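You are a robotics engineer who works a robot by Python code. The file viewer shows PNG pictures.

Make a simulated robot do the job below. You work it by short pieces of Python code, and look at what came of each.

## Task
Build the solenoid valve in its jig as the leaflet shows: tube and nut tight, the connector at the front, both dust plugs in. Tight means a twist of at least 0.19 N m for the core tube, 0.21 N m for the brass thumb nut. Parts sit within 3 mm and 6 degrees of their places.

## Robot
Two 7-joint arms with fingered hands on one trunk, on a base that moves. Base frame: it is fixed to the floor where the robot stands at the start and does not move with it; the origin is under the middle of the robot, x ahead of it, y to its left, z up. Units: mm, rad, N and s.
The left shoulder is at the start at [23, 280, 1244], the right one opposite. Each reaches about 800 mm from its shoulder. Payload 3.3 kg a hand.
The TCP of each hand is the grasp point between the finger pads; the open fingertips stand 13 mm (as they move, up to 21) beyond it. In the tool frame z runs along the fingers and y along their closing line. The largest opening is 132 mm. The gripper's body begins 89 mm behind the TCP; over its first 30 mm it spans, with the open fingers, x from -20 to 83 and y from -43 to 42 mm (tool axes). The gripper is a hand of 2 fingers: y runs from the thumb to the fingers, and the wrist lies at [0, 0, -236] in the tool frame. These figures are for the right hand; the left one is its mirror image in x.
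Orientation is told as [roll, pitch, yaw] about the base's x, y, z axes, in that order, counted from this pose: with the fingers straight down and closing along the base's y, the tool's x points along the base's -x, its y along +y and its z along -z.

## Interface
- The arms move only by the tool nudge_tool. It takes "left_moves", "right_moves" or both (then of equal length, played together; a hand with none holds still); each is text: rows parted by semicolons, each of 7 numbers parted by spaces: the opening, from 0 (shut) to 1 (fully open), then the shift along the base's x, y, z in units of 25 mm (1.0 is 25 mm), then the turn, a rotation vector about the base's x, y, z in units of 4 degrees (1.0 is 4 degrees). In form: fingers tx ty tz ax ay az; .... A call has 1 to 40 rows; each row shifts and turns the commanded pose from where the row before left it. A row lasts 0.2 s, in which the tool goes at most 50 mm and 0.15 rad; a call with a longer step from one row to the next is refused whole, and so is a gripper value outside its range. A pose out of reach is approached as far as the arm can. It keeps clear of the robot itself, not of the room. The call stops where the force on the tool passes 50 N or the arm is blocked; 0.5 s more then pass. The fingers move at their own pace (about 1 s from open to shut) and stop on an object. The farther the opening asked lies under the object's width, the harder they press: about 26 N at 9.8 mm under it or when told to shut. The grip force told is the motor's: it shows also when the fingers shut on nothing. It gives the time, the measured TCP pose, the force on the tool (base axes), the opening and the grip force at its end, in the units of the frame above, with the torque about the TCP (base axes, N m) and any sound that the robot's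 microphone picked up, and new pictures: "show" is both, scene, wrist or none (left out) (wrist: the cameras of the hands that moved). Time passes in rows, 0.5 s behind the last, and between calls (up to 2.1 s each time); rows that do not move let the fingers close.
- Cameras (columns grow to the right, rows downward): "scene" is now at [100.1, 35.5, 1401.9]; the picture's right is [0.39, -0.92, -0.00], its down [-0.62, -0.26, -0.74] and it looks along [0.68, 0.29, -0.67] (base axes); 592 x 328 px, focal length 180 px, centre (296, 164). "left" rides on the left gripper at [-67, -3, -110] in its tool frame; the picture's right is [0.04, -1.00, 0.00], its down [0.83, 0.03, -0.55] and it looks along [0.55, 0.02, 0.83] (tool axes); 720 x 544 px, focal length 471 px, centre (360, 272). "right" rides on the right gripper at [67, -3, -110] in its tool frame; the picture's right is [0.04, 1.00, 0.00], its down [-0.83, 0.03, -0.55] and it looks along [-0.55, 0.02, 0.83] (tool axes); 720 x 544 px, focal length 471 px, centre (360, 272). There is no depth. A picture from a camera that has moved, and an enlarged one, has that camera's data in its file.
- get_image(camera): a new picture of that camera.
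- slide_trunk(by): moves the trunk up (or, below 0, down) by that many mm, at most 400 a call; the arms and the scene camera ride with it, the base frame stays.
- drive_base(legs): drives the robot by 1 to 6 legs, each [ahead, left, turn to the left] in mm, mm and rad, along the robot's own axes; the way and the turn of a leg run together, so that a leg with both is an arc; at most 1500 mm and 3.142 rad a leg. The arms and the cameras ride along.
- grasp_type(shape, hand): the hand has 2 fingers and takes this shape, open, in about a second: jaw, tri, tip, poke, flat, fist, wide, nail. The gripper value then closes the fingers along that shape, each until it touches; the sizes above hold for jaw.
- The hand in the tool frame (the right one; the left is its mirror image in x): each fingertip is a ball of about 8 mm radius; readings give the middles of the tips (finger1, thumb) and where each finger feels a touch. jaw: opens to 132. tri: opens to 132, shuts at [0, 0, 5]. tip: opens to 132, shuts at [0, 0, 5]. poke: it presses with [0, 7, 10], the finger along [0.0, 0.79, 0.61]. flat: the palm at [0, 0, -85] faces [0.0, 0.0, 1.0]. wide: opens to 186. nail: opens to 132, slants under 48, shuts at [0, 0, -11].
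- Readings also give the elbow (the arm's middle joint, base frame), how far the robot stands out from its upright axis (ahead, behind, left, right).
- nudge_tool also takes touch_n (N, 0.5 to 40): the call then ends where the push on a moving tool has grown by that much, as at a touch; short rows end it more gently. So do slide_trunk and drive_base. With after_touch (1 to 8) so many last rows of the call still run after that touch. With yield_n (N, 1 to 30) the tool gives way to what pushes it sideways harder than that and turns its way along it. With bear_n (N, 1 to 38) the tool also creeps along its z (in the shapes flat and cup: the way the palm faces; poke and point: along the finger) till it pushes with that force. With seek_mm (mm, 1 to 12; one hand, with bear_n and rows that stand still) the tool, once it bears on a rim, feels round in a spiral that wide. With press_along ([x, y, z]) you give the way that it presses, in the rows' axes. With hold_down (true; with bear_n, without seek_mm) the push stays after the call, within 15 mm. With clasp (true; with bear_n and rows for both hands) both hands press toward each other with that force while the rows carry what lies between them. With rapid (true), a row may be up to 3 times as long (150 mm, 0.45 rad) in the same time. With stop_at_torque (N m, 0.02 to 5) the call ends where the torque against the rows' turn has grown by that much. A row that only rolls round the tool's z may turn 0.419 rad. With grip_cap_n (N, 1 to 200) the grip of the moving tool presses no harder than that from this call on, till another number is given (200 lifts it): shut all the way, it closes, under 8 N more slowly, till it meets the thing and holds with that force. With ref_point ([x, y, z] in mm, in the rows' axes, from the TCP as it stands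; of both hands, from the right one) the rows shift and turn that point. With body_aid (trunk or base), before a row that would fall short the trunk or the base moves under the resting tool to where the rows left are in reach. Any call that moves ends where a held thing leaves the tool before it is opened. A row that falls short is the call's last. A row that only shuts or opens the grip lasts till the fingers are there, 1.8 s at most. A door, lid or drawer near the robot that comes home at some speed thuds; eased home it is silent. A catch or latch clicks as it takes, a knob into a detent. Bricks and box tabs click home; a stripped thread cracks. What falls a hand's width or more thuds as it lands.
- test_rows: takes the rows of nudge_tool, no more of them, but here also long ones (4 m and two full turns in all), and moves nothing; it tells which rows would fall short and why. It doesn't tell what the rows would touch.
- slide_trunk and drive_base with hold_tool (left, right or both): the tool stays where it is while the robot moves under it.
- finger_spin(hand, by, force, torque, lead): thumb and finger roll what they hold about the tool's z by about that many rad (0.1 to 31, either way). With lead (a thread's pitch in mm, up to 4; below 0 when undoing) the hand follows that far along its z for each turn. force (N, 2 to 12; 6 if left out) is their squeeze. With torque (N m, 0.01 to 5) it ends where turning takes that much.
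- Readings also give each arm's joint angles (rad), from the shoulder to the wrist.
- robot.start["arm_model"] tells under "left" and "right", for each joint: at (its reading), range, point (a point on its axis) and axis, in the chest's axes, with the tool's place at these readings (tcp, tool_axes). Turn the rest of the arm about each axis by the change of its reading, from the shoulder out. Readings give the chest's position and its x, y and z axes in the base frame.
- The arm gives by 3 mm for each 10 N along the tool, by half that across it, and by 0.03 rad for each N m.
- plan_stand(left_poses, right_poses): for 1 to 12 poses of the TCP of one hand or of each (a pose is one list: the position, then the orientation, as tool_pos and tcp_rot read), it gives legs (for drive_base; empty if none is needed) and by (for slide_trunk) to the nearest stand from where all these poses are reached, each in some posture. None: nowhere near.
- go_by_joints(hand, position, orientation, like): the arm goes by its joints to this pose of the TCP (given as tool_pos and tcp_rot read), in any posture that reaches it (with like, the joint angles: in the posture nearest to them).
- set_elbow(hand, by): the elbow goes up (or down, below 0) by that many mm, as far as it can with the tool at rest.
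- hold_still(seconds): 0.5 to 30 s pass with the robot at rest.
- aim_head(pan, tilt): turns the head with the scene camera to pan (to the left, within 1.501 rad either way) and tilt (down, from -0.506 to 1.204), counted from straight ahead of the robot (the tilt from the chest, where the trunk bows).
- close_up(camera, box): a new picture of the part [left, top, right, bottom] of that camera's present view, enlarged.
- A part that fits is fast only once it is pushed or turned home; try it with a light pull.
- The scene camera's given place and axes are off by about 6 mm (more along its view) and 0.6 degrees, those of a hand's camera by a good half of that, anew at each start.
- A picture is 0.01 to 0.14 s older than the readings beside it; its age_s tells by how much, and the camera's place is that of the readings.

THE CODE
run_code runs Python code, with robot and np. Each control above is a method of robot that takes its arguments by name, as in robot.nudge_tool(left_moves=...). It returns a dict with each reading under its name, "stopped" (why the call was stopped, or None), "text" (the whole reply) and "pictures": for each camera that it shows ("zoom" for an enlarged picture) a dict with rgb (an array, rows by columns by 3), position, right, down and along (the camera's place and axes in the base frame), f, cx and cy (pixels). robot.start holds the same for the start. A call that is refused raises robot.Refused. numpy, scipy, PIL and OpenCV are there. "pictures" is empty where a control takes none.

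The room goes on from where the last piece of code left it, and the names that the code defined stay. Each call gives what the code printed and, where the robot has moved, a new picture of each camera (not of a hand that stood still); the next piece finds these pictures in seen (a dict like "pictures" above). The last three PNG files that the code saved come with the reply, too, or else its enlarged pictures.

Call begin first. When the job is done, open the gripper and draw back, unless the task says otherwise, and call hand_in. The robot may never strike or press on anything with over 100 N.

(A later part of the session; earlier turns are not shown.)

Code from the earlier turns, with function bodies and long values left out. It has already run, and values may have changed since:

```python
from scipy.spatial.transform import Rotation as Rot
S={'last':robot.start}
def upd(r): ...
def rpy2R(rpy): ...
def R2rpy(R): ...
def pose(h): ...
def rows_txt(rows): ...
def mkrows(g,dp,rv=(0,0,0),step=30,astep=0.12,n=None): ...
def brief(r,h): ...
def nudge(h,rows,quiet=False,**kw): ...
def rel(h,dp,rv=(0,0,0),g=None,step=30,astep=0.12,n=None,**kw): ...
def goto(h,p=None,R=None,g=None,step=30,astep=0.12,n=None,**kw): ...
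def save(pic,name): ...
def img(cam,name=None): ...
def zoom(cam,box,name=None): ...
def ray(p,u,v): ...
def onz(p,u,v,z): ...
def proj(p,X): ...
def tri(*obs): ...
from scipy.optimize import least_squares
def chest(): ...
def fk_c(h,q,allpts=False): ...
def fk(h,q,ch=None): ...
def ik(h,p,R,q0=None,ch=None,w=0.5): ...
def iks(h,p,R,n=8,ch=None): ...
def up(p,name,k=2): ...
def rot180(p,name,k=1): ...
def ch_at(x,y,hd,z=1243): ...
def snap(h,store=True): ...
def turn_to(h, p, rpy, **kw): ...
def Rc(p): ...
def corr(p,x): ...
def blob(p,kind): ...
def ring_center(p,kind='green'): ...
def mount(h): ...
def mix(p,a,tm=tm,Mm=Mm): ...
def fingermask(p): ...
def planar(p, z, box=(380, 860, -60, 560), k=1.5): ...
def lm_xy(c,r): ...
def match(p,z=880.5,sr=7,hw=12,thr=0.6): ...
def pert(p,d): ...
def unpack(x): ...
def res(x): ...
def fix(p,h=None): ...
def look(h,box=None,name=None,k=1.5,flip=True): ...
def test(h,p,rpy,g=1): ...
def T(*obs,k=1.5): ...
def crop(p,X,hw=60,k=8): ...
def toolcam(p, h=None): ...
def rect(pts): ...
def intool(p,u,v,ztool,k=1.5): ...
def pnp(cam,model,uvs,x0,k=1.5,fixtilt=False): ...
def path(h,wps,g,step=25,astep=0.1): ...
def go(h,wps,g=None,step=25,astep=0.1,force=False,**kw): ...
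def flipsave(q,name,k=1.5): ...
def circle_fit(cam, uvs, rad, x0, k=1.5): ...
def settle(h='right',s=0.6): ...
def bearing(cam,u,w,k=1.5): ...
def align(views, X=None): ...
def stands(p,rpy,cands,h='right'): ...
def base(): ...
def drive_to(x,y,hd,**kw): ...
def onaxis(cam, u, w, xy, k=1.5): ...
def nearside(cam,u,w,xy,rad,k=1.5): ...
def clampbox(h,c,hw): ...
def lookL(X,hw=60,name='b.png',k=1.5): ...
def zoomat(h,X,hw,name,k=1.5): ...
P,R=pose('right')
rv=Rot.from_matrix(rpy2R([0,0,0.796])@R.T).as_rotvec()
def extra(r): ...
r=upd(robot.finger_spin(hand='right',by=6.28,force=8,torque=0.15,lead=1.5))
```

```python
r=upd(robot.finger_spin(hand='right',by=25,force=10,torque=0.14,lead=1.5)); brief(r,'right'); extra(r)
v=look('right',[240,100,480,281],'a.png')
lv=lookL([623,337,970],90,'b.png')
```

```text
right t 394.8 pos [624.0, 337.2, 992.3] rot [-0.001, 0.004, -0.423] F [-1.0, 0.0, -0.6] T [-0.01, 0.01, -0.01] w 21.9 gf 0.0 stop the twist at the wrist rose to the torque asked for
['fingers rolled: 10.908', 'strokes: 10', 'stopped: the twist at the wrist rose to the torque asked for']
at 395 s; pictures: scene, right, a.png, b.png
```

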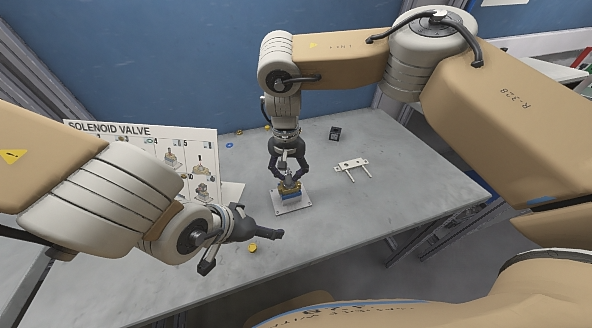

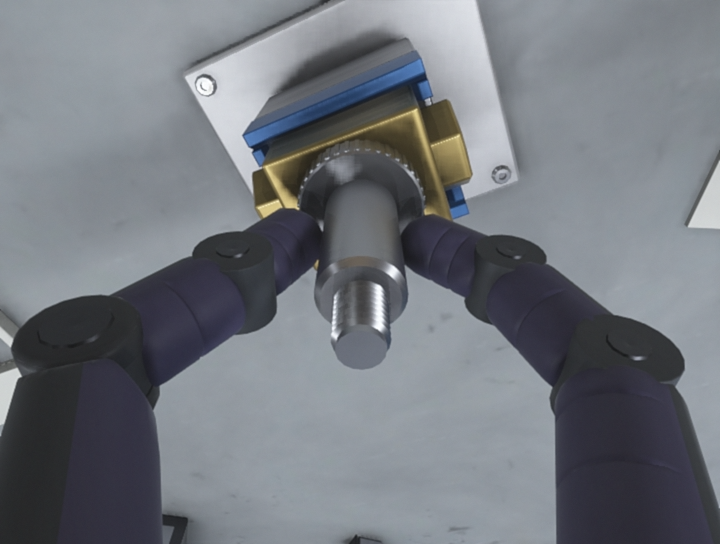

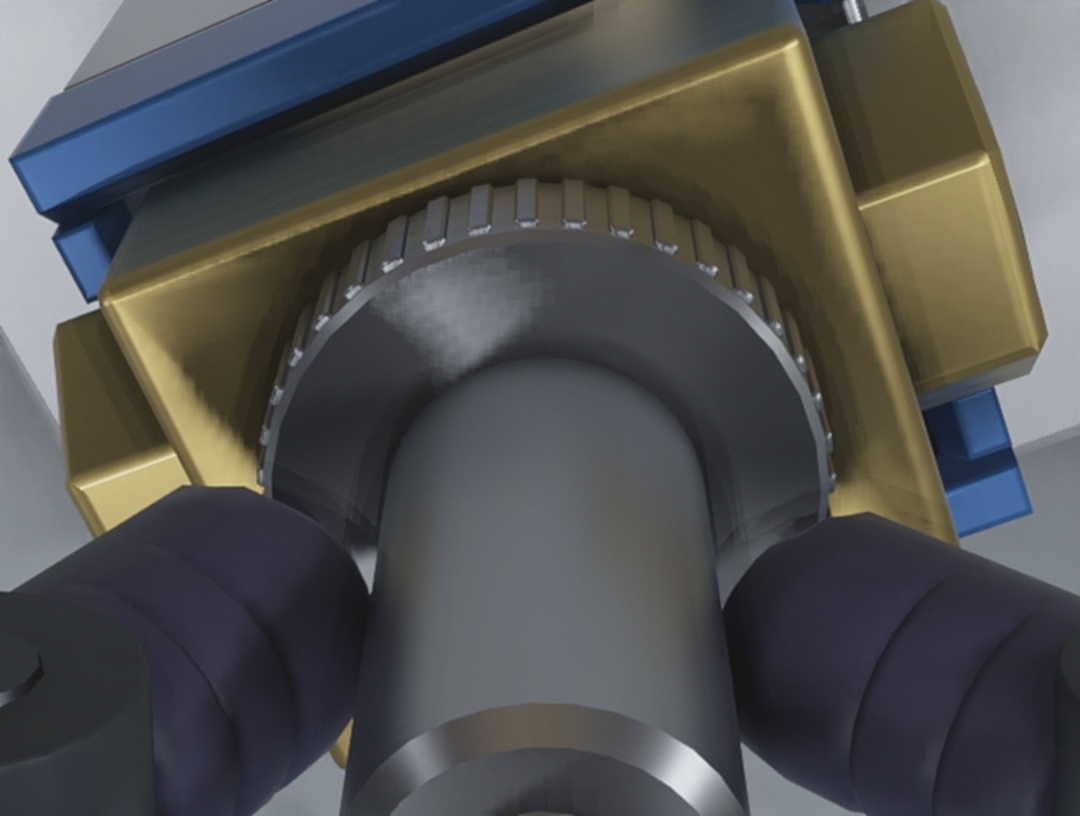

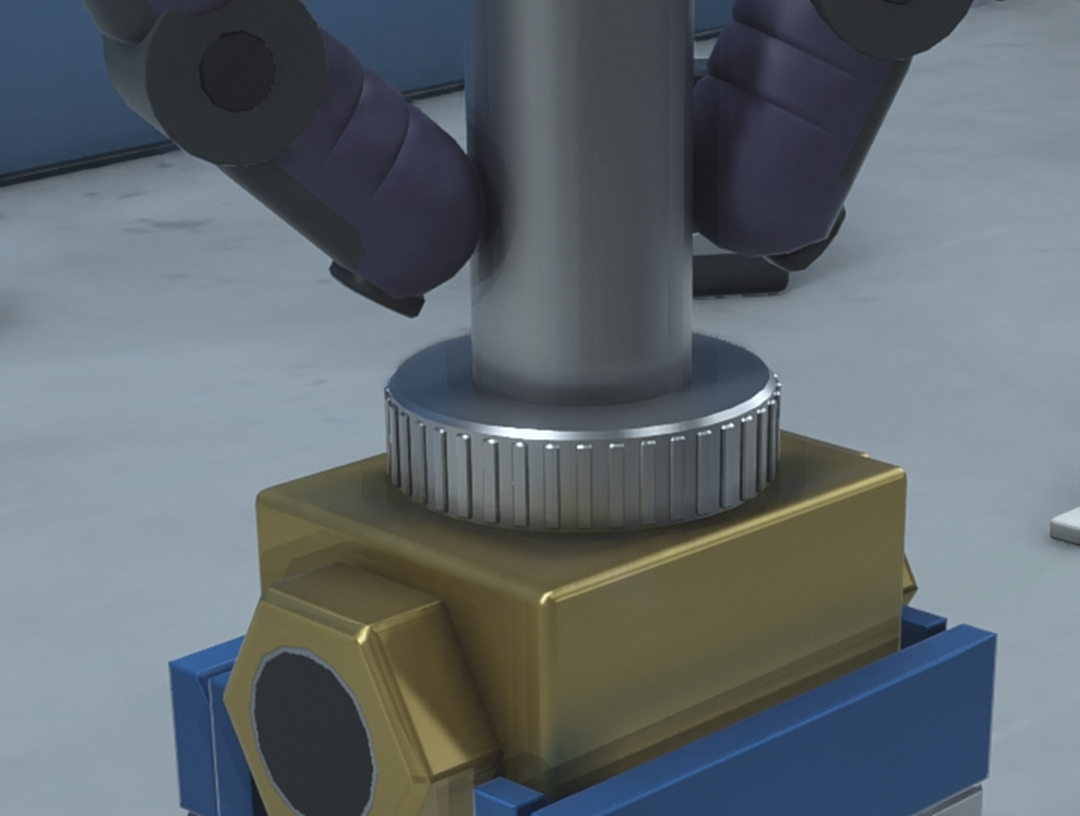

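```python
def torque(h='right',n=5):
    T_=[];F=[]
    for i in range(n):
        r=upd(robot.hold_still(seconds=0.5)); T_.append(r[h+'_wrist_torque']); F.append(r[h+'_mean force'])
    return np.mean(T_,0),np.mean(F,0)
r=nudge('right',[[32/132,0,0,0,0,0,0]]*2)
r=rel('right',[0,0,0],[0,0,1.6],astep=0.14); settle()
print('free',torque())
r=nudge('right',[[0,0,0,0,0,0,0]]*2,grip_cap_n=200); print(r['right_fingertips'],r.get('right_touch')); print('grip',torque())
lv=lookL([623,337,970],90,'a.png')
for i in range(6):
    r=rel('right',[0,0,0],[0,0,-0.06],n=3,quiet=True); t,f=torque(n=3); print(i,r['right_tcp_rot'],t,f,r['stopped']); extra(r)
    if abs(t[2])>0.25: break
lv=lookL([623,337,970],90,'b.png')
```

```text
right t 395.6 pos [624.0, 337.3, 992.3] rot [-0.001, 0.004, -0.423] F [-1.0, 0.5, -0.1] T [0.01, -0.01, 0.02] w 33.2 gf 0.0 stop None
right t 398.3 pos [623.5, 336.2, 992.0] rot [-0.003, 0.003, 1.18] F [-0.4, 0.7, 0.9] T [0.02, 0.03, -0.03] w 32.9 gf 0.1 stop None
free (array([ 0.01 , -0.008, -0.002]), array([ 0.09 ,  0.074, -0.106]))
right t 403.3 pos [624.9, 336.6, 991.9] rot [-0.002, 0.002, 1.176] F [-0.6, 0.5, -0.7] T [0.02, 0.02, 0.05] w 16.5 gf 25.8 stop None
[[0.2, 15.1, 4.5], [-0.6, -14.6, 4.0]] [[0.0, 11.1, 3.3], [-0.6, -10.0, 3.6]]
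grip (array([0.016, 0.018, 0.018]), array([-1.252, -0.204, -0.032]))
0 [0.003, 0.006, 1.124] [-0.013 -0.023  0.137] [ 1.433  0.773 -1.767] None
["right joints allow a turn about the tool's z of: [2.793, -3.491]"]
1 [0.0, 0.005, 1.069] [-0.033 -0.037  0.19 ] [ 1.743 -0.747 -1.957] None
["right joints allow a turn about the tool's z of: [2.793, -3.665]"]
2 [0.004, 0.002, 1.008] [-0.027  0.007  0.073] [-1.603 -1.577  0.14 ] None
["right joints allow a turn about the tool's z of: [2.618, -3.665]"]
3 [0.004, 0.003, 0.947] [-0.043  0.007  0.1  ] [-2.14  -1.307 -0.02 ] None
["right joints allow a turn about the tool's z of: [2.618, -3.665]"]
4 [0.002, 0.002, 0.89] [0.01  0.02  0.153] [-3.193 -1.777 -0.403] None
["right joints allow a turn about the tool's z of: [2.618, -3.84]"]
5 [0.0, 0.003, 0.826] [-0.003  0.043  0.223] [-3.417 -1.923  0.1  ] None
["right joints allow a turn about the tool's z of: [2.443, -3.84]"]
at 420 s; pictures: scene, right, a.png, b.png
```

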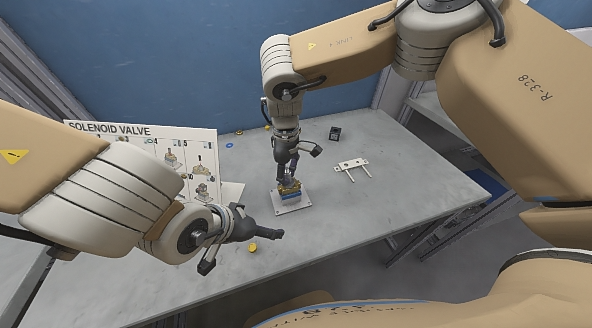

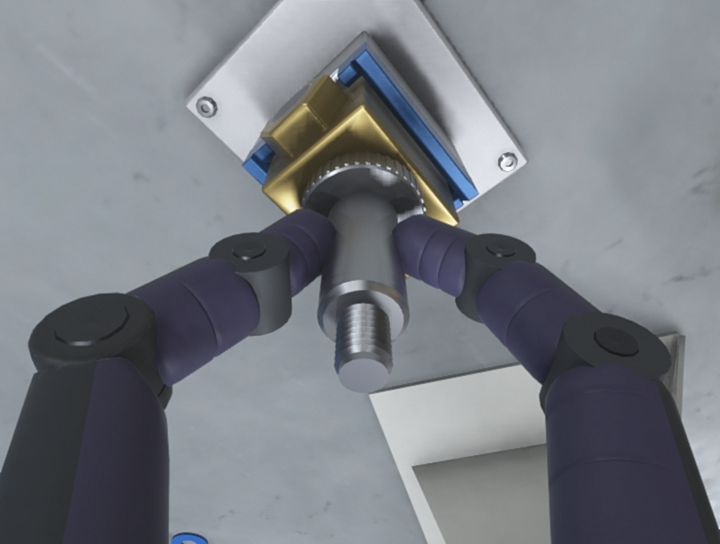

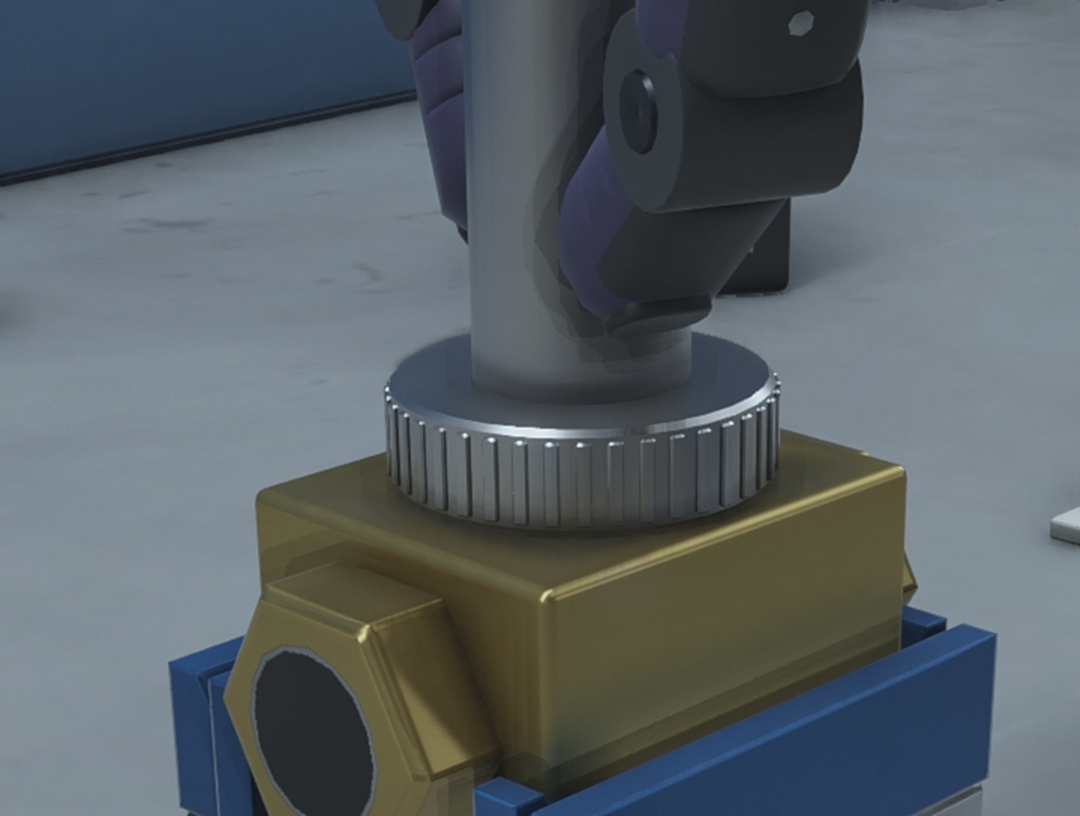

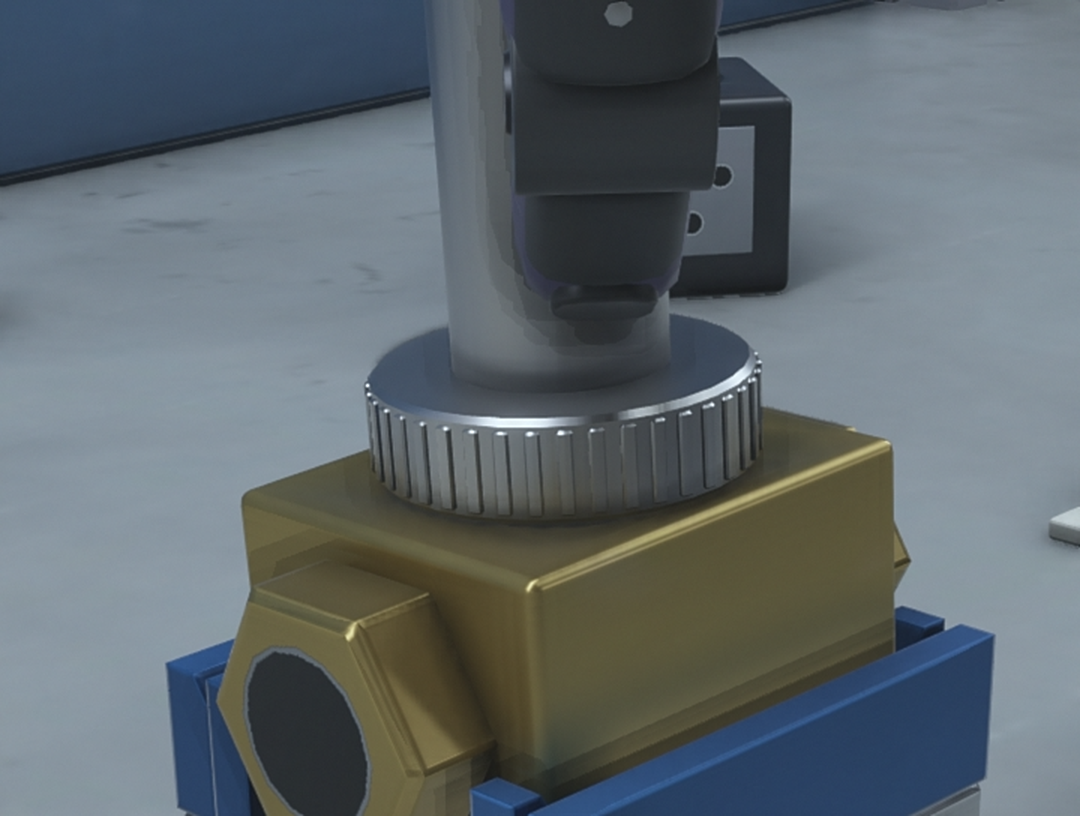

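```python
r=rel('right',[0,0,0],[0,0,0.08],n=3)
r=nudge('right',[[0,0,0,0,0,0,0]]*3,grip_cap_n=10)
r=nudge('right',[[0,0,0,0,0,0,0]]*3,grip_cap_n=3)
r=nudge('right',[[30/132,0,0,0,0,0,0]]*3); extra(r); r=settle()
v=look('right',[240,100,480,281],'a.png')
lv=lookL([623,337,970],90,'b.png')
```

```text
right t 421.5 pos [624.2, 334.6, 992.9] rot [0.001, 0.006, 0.897] F [-2.2, -1.1, 0.2] T [0.03, 0.06, 0.02] w 16.0 gf 23.9 stop None
right t 422.4 pos [623.5, 334.6, 992.8] rot [0.001, 0.006, 0.897] F [-2.3, -2.0, 1.2] T [-0.02, -0.03, 0.05] w 15.7 gf 10.4 stop None
right t 423.5 pos [622.5, 336.6, 993.2] rot [0.001, 0.006, 0.897] F [-2.3, -1.9, 0.7] T [-0.06, 0.01, 0.02] w 15.7 gf 3.5 stop None
right t 425.4 pos [624.8, 335.2, 991.6] rot [0.001, 0.005, 0.894] F [-0.1, 0.2, -0.1] T [-0.02, 0.03, -0.03] w 28.9 gf 0.1 stop None
["right joints allow a turn about the tool's z of: [2.618, -3.84]"]
at 426 s; pictures: scene, right, a.png, b.png
```

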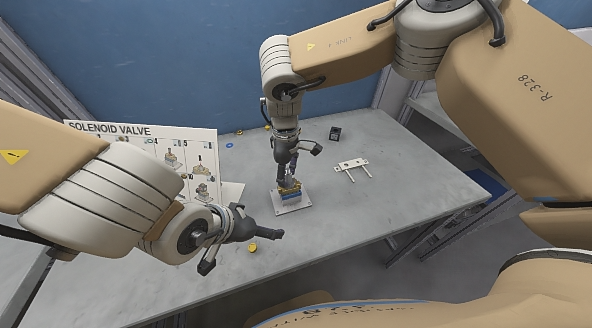

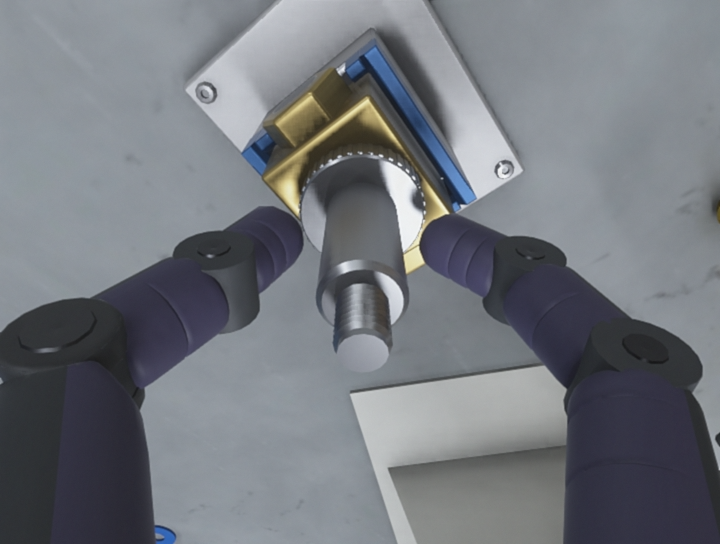

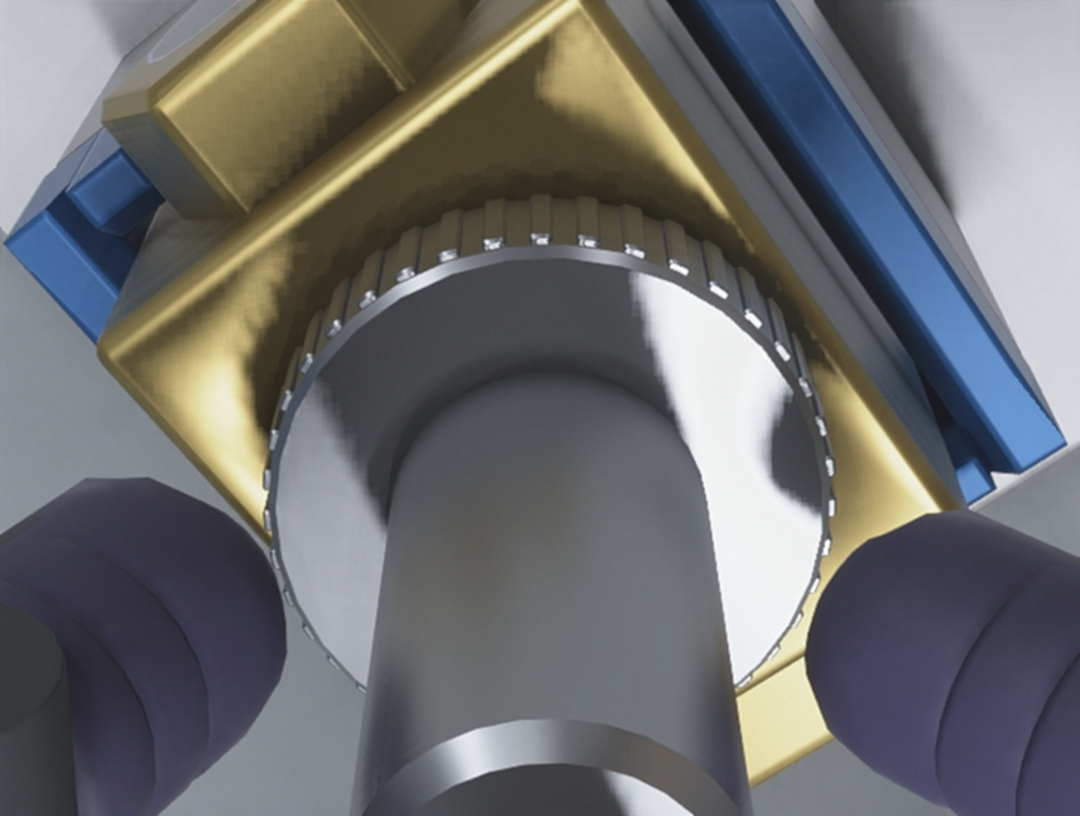

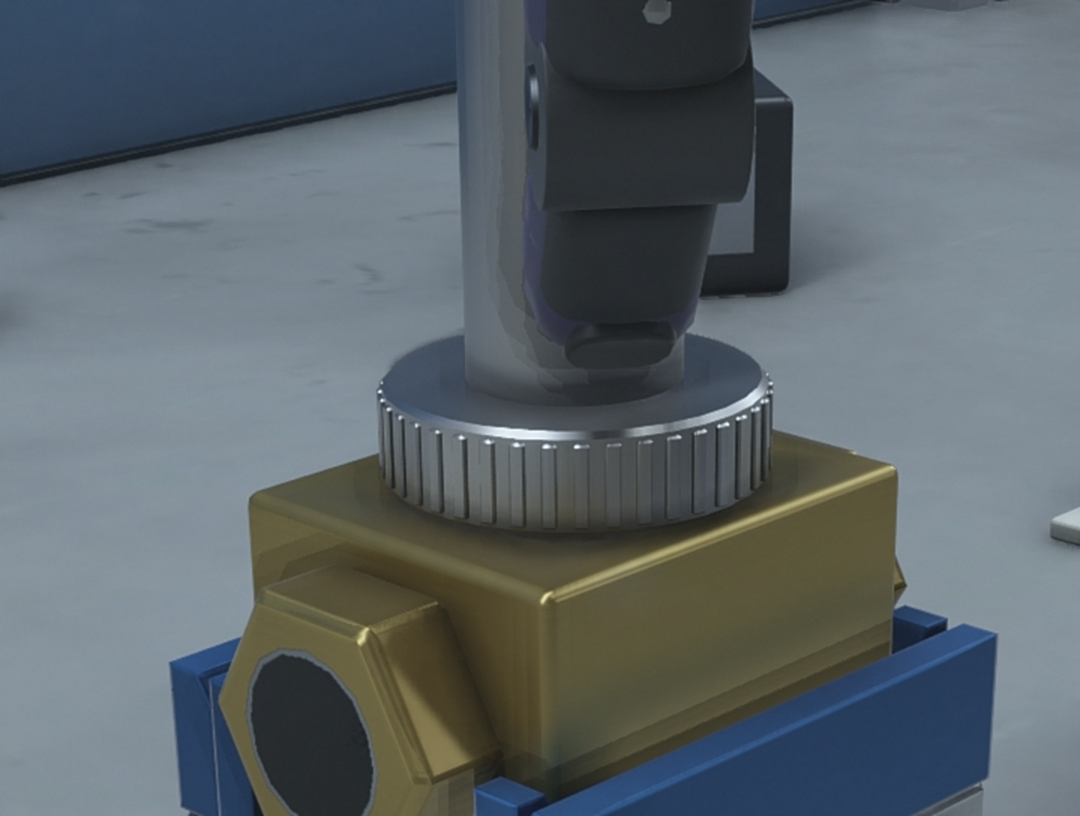

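```python
r=rel('right',[0,0,60],g=40/132,step=12)
r=goto('right',[624,337,1052],rpy2R([0,0,0.4]))
r=upd(robot.grasp_type(shape='nail',hand='right'))
r=nudge('right',[[49/132,0,0,0,0,0,0]]*2,grip_cap_n=200)
r=goto('right',[624,337,972],rpy2R([0,0,0.4]),step=10,touch_n=3); r=settle(); brief(r,'right'); print(r['right_fingertips'])
v=look('right',[210,130,510,357],'a.png')
lv=lookL([623,337,970],90,'b.png')
```

```text
right t 427.5 pos [623.9, 336.9, 1053.5] rot [0.004, 0.003, 0.895] F [-0.8, 1.2, 0.4] T [0.03, 0.03, 0.01] w 38.5 gf 0.1 stop None
right t 428.9 pos [624.3, 337.0, 1049.3] rot [-0.006, -0.004, 0.402] F [-0.4, 0.2, 0.1] T [0.01, 0.01, 0.03] w 38.5 gf 0.0 stop None
right t 432.2 pos [624.2, 336.8, 1048.9] rot [-0.008, -0.003, 0.406] F [0.4, -0.8, -0.6] T [0.02, -0.01, 0.01] w 49.0 gf 0.0 stop None
right t 435.7 pos [624.9, 335.7, 974.1] rot [0.0, 0.004, 0.398] F [0.3, -0.4, -1.1] T [-0.02, 0.02, 0.01] w 49.2 gf 0.1 stop None
right t 436.3 pos [625.0, 335.7, 974.2] rot [0.0, 0.004, 0.398] F [-0.5, -0.2, 1.0] T [-0.01, 0.0, 0.02] w 49.2 gf 0.1 stop None
[[0.5, 32.0, -9.9], [0.1, -33.3, -10.9]]
at 436 s; pictures: scene, right, a.png, b.png
```

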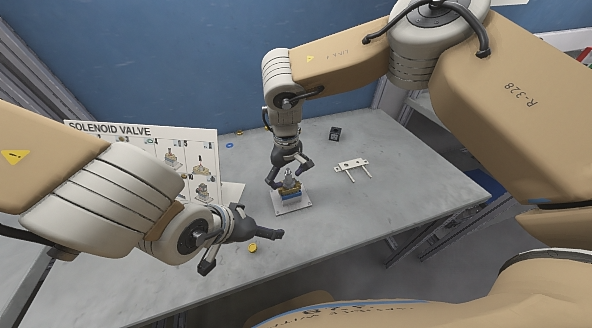

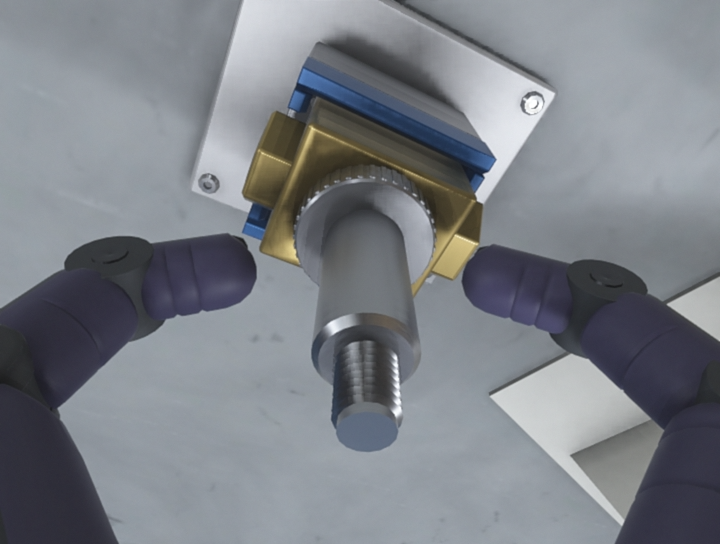

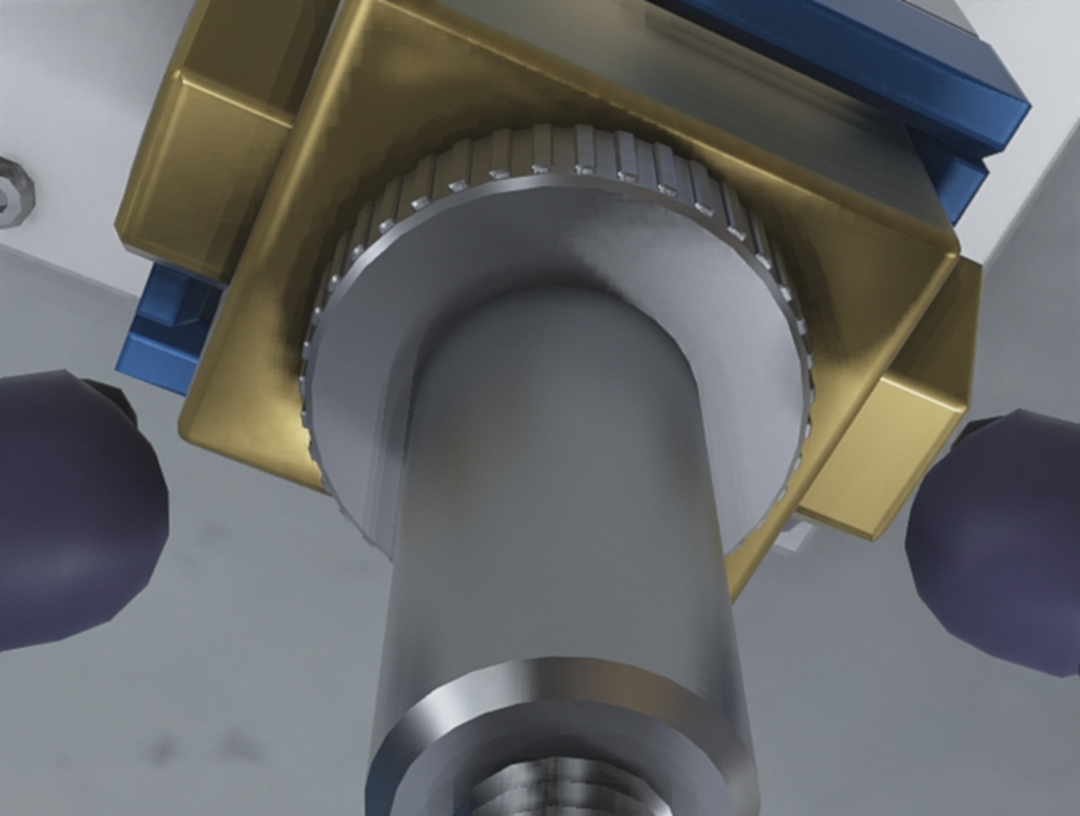

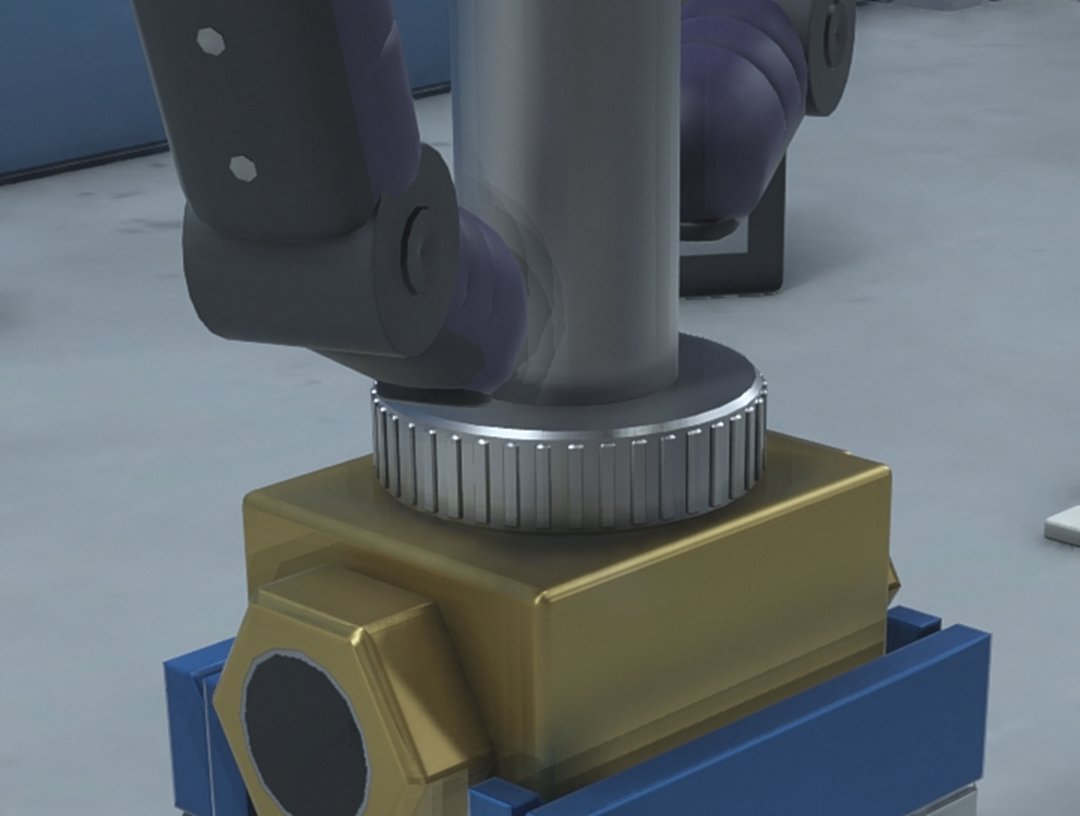

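```python
vt=look('right',[307,370,427,461],'c.png')
tc=toolcam(v)
print(circle_fit(tc,[(557,176),(307,385),(807,395),(380,550),(745,540)],18.5,[0,0,8]))
def two(camA,uvA,camB,uvB,dz,k=1.5):
    f=lambda x: np.r_[proj(camA,x)-np.array(uvA)/k,proj(camB,x+[0,0,dz])-np.array(uvB)/k]
    s=least_squares(f,np.array([0,0,5.])); return s.x,s.fun
cc=circle_fit(tc,[(557,176),(307,385),(807,395),(380,550),(745,540)],18.5,[0,0,8])[0]
cuv=proj(tc,cc)*1.5; print(cuv)
vfull=look('right'); print(two(tc,cuv,toolcam(vfull),(367*1.5,433*1.5),-59.9))
print(intool(v,537,527,-10.5))
```

```text
(array([1.241, 0.368, 2.229]), np.float64(0.09706417797639588))
[556.984 412.635]
(array([1.009, 0.393, 2.627]), array([ 0.106, -0.001, -0.153,  0.002]))
[ -0.401  -0.985 -10.5  ]
at 436 s; pictures: c.png
```

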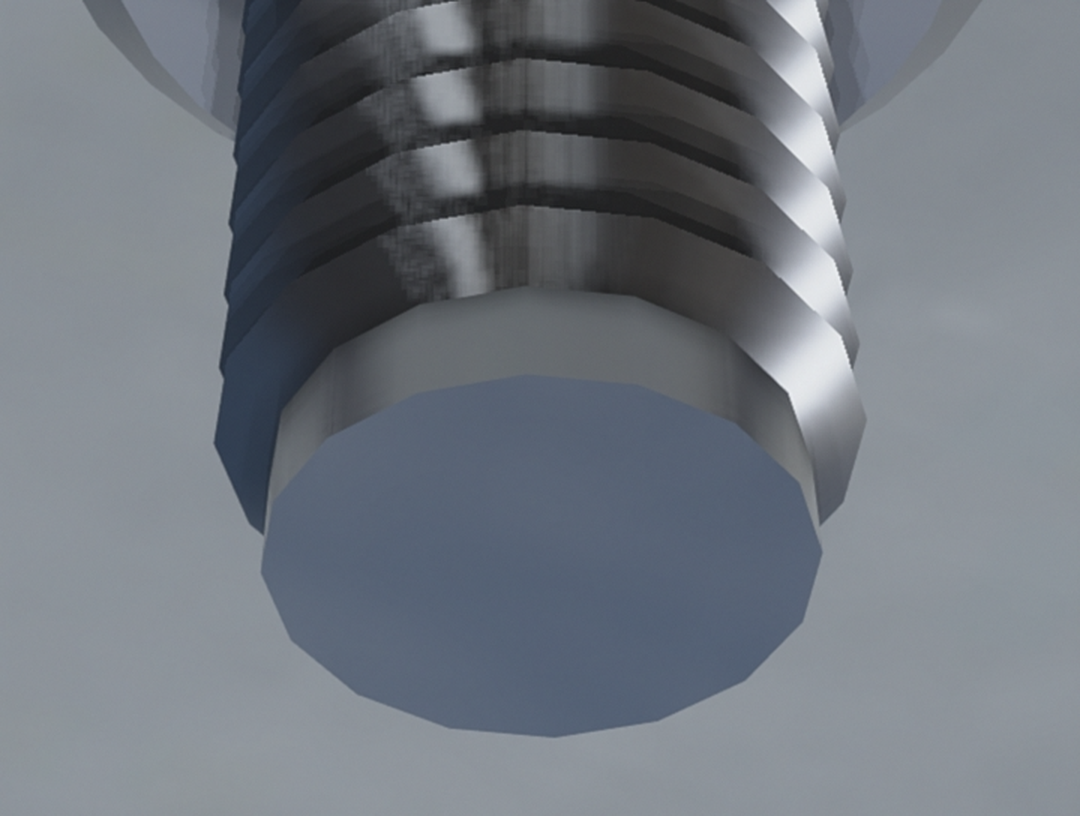

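```python
P,R=pose('right'); d=R@np.array([0.7,1.2,0]); print(d)
r=rel('right',[d[0],d[1],-10],n=3)
r=rel('right',[0,0,-12],step=1,touch_n=2); r=settle(); brief(r,'right'); print(r.get('right_touch'),r['right_mean force'])
v=look('right',[210,150,510,377],'a.png')
lv=lookL([623,337,970],90,'b.png')
```

```text
[-1.11   0.835  0.003]
right t 437.4 pos [623.3, 337.9, 963.7] rot [0.0, 0.004, 0.398] F [0.1, 0.5, -0.5] T [0.01, 0.04, -0.02] w 49.2 gf 0.0 stop None
right t 439.8 pos [623.2, 336.3, 958.5] rot [0.0, 0.004, 0.398] F [0.4, 0.3, 3.2] T [-0.03, -0.01, -0.01] w 49.1 gf 0.1 stop stopped in row 10 (right hand): the force on the tool changed by as much as was asked; the commanded pose now lies on the row's line, as far along as the tool got
right t 440.4 pos [623.2, 336.3, 958.6] rot [0.0, 0.004, 0.398] F [-0.3, -1.2, 2.6] T [0.03, -0.01, 0.01] w 49.2 gf 0.1 stop None
[[4.3, 29.0, -1.9], [-4.1, -28.4, -2.7]] [0.27, -0.3, 2.7]
at 440 s; pictures: scene, right, a.png, b.png
```

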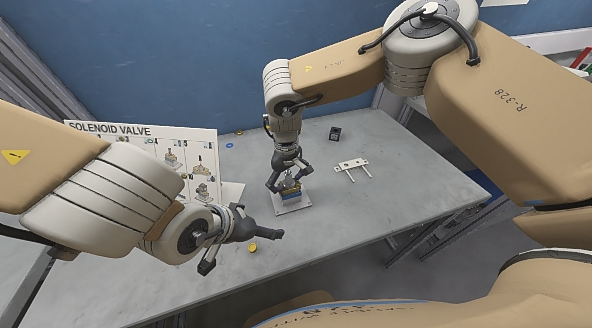

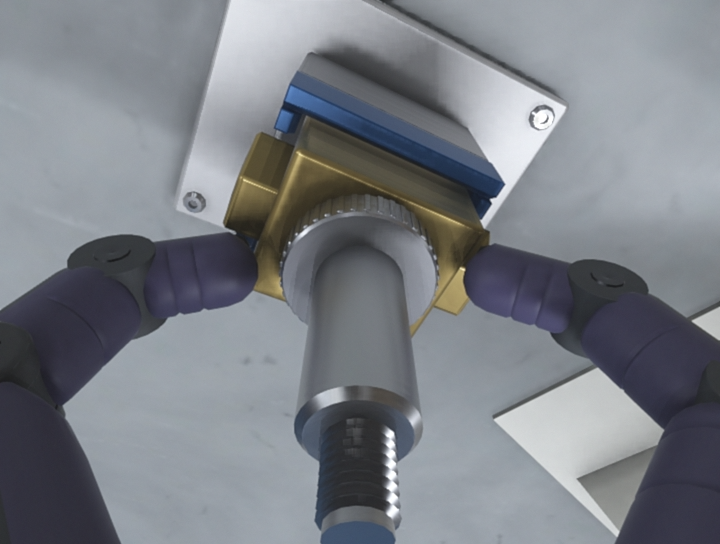

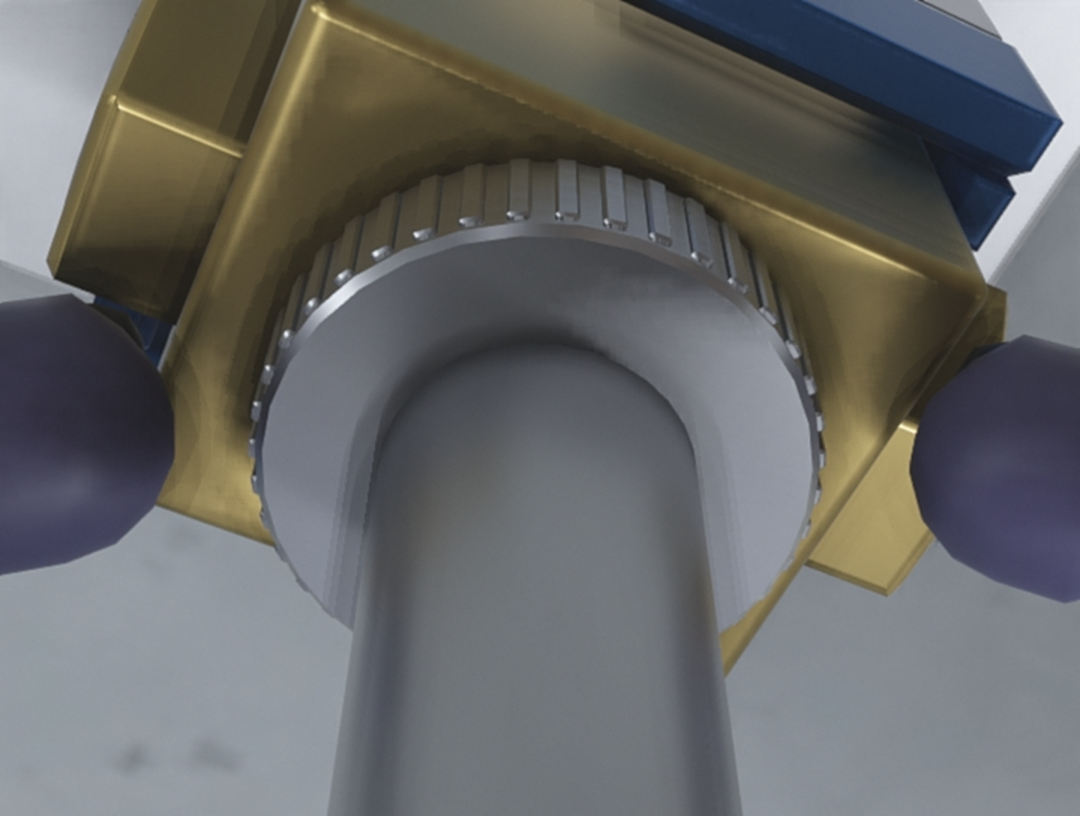

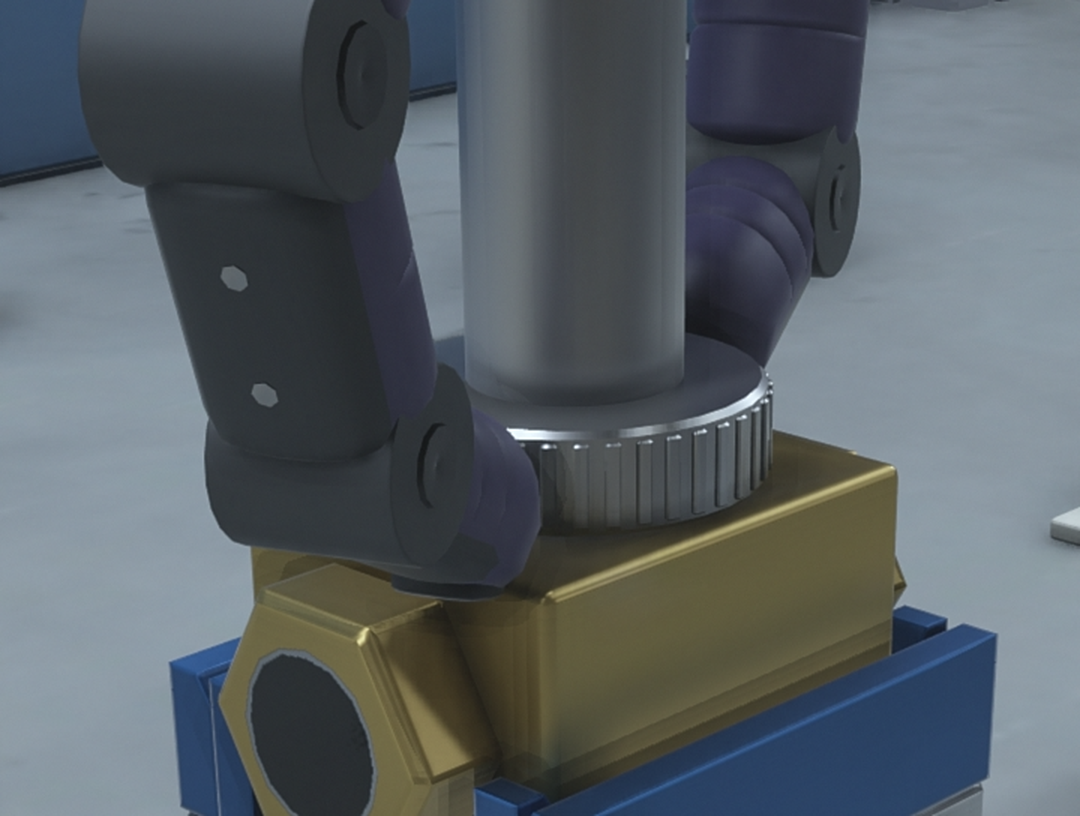

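```python
tc=toolcam(v); cc,e=circle_fit(tc,[(540,226),(258,455),(817,470),(335,615),(740,615)],18.5,[0,0,-10]); print(cc,e)
tm_=intool(v,542.5,450,-10.4); print(tm_)
P,R=pose('right'); d=R@np.r_[(cc-tm_)[:2],0]; print(d)
r=rel('right',[d[0]*0.7,d[1]*0.7,1.0],n=2); r=settle(); print(r.get('right_touch'),r['right_mean force'])
r=nudge('right',[[0,0,0,0,0,0,0]]*3,grip_cap_n=12); print(r['right_fingertips'],r.get('right_touch')); print('grip',torque(n=3))
v=look('right',[210,150,510,377],'a.png')
lv=lookL([623,337,970],90,'b.png')
```

```text
[  0.031  -0.967 -13.743] 0.030174919017031954
[ -0.029  -0.627 -10.4  ]
[ 0.077 -0.337  0.   ]
right t 441.4 pos [623.0, 336.4, 958.9] rot [0.0, 0.004, 0.398] F [0.2, 0.1, 0.3] T [0.0, -0.03, -0.02] w 49.2 gf 0.0 stop None
None [0.27, 0.09, -0.43]
right t 443.6 pos [623.0, 336.5, 958.4] rot [-0.002, 0.004, 0.396] F [-0.8, -0.4, 0.1] T [-0.03, -0.02, -0.04] w 32.6 gf 12.1 stop None
[[0.4, 22.7, -11.3], [-0.3, -24.8, -12.5]] [[0.2, 17.8, -10.6], [-1.6, -18.8, -10.0]]
grip (array([-0.05 , -0.01 , -0.047]), array([ 0.067, -0.097,  0.1  ]))
at 445 s; pictures: scene, right, a.png, b.png
```

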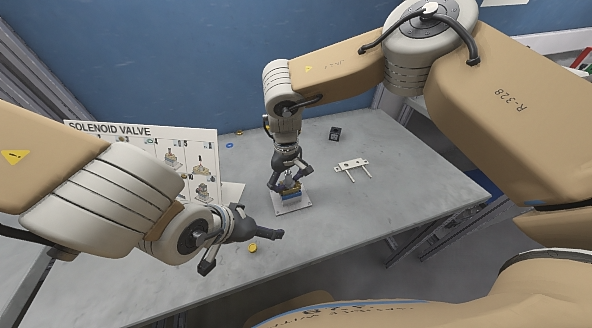

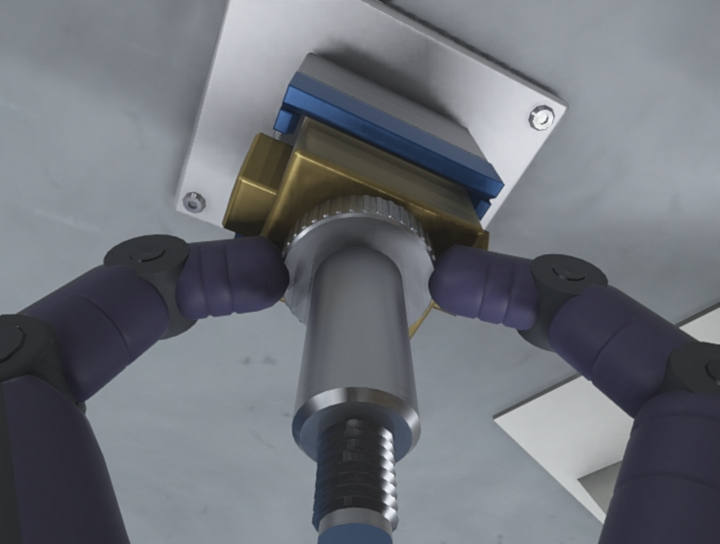

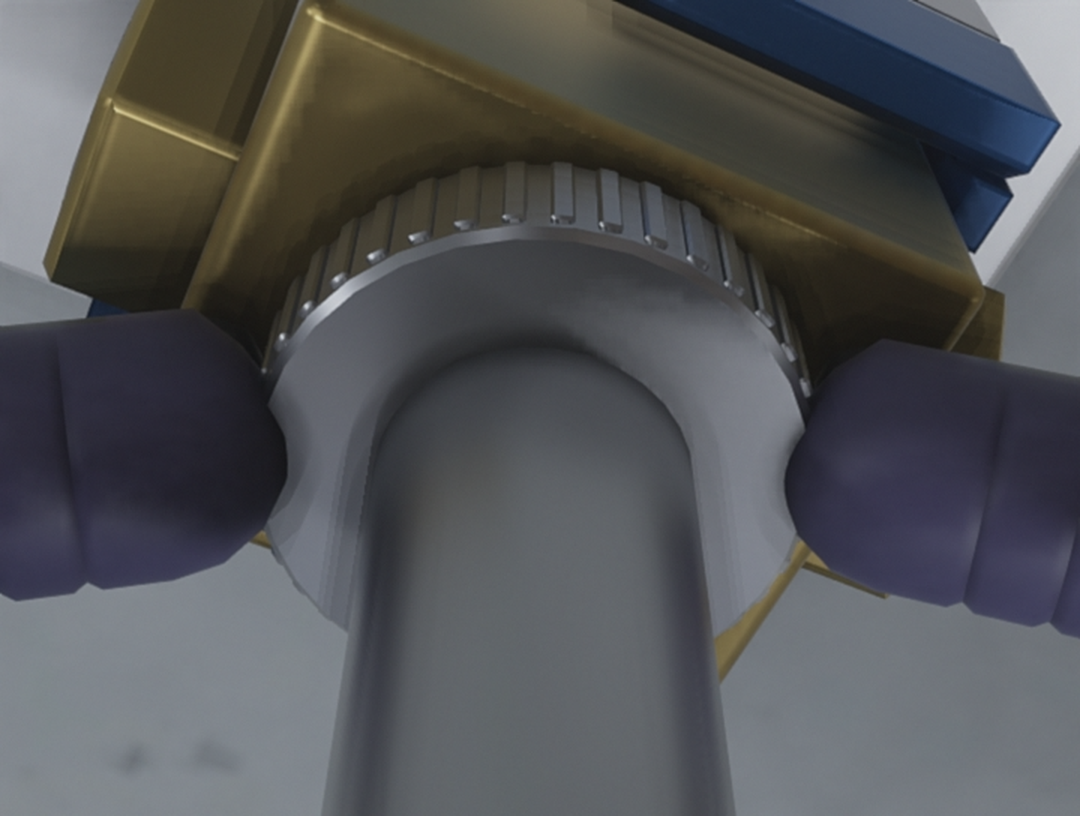

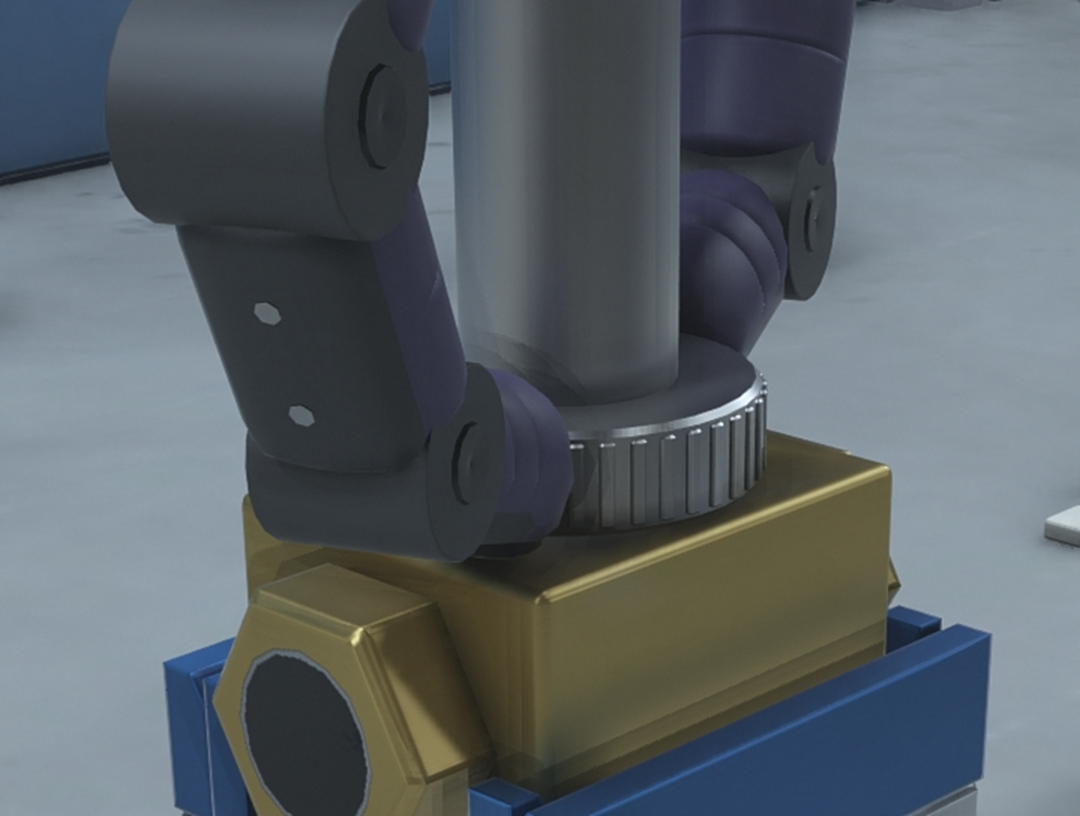

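```python
r=nudge('right',[[39/132,0,0,0,0,0,0]]*2)
r=rel('right',[0,0,-1.2],n=2); r=settle(); print(r.get('right_touch'),r['right_mean force'])
r=nudge('right',[[0,0,0,0,0,0,0]]*3,grip_cap_n=20); print(r['right_fingertips'],r.get('right_touch')); print('grip',torque(n=3))
lv0=lookL([623,337,970],90,'a.png')
for i in range(8):
    r=rel('right',[0,0,0],[0,0,-0.03],n=2,quiet=True); t,f=torque(n=3); print(i,S['last']['right_tcp_rot'],t,f,r['stopped'],S['last']['right_fingertips'])
    if abs(t[2])>0.27 or np.linalg.norm(f[:2])>4: break
lv=lookL([623,337,970],90,'b.png'); v=look('right',[210,150,510,377],'c.png')
```

```text
right t 446.4 pos [623.0, 336.5, 958.9] rot [0.0, 0.004, 0.398] F [0.0, -0.6, -0.2] T [-0.02, 0.02, -0.01] w 38.9 gf 0.1 stop None
right t 447.0 pos [623.7, 338.1, 957.1] rot [0.0, 0.004, 0.398] F [0.6, -0.2, -0.3] T [-0.01, -0.01, -0.02] w 38.9 gf 0.1 stop None
[[-1.7, 22.8, -3.1], None] [0.17, -0.52, 0.24]
right t 448.8 pos [624.0, 337.7, 956.9] rot [-0.002, 0.004, 0.393] F [0.4, -0.5, 0.0] T [-0.04, -0.02, -0.1] w 31.6 gf 19.7 stop None
[[0.6, 23.3, -11.1], [0.4, -25.1, -12.4]] [[0.3, 18.3, -10.5], [-2.2, -18.9, -8.0]]
grip (array([-0.063, -0.033, -0.063]), array([ 0.857, -1.13 ,  0.047]))
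0 [0.0, 0.0, 0.37] [-0.063 -0.01   0.033] [2.35  0.513 0.73 ] None [[0.6, 23.3, -11.1], [0.4, -25.1, -12.4]]
1 [-0.001, 0.0, 0.342] [-0.023 -0.027  0.067] [-1.357 -0.887  0.693] None [[0.6, 23.3, -11.1], [-0.7, -24.5, -11.1]]
2 [-0.002, 0.003, 0.317] [ 0.    -0.013  0.097] [-0.62   0.75   1.023] None [[0.6, 23.3, -11.1], [-0.7, -24.5, -11.1]]
3 [0.0, 0.0, 0.286] [-0.05  -0.013  0.187] [ 1.843 -1.34   1.203] None [[0.6, 23.3, -11.1], [-0.7, -24.5, -11.1]]
4 [0.001, 0.003, 0.255] [-0.003  0.033  0.19 ] [2.55  1.15  0.363] None [[0.6, 23.3, -11.1], [-0.7, -24.5, -11.1]]
5 [0.001, 0.005, 0.221] [-0.02   0.013  0.173] [2.633 0.543 0.797] None [[0.6, 23.3, -11.1], [-0.4, -24.1, -12.2]]
6 [0.007, 0.004, 0.194] [-0.05  0.02  0.25] [ 2.443 -1.59   0.59 ] None [[0.6, 23.3, -11.1], [0.0, -24.6, -11.8]]
7 [0.002, 0.0, 0.171] [-0.013 -0.01   0.267] [-1.103 -1.077  0.85 ] None [[0.6, 23.3, -11.1], [0.0, -24.6, -11.8]]
at 467 s; pictures: scene, right, a.png, b.png, c.png
```

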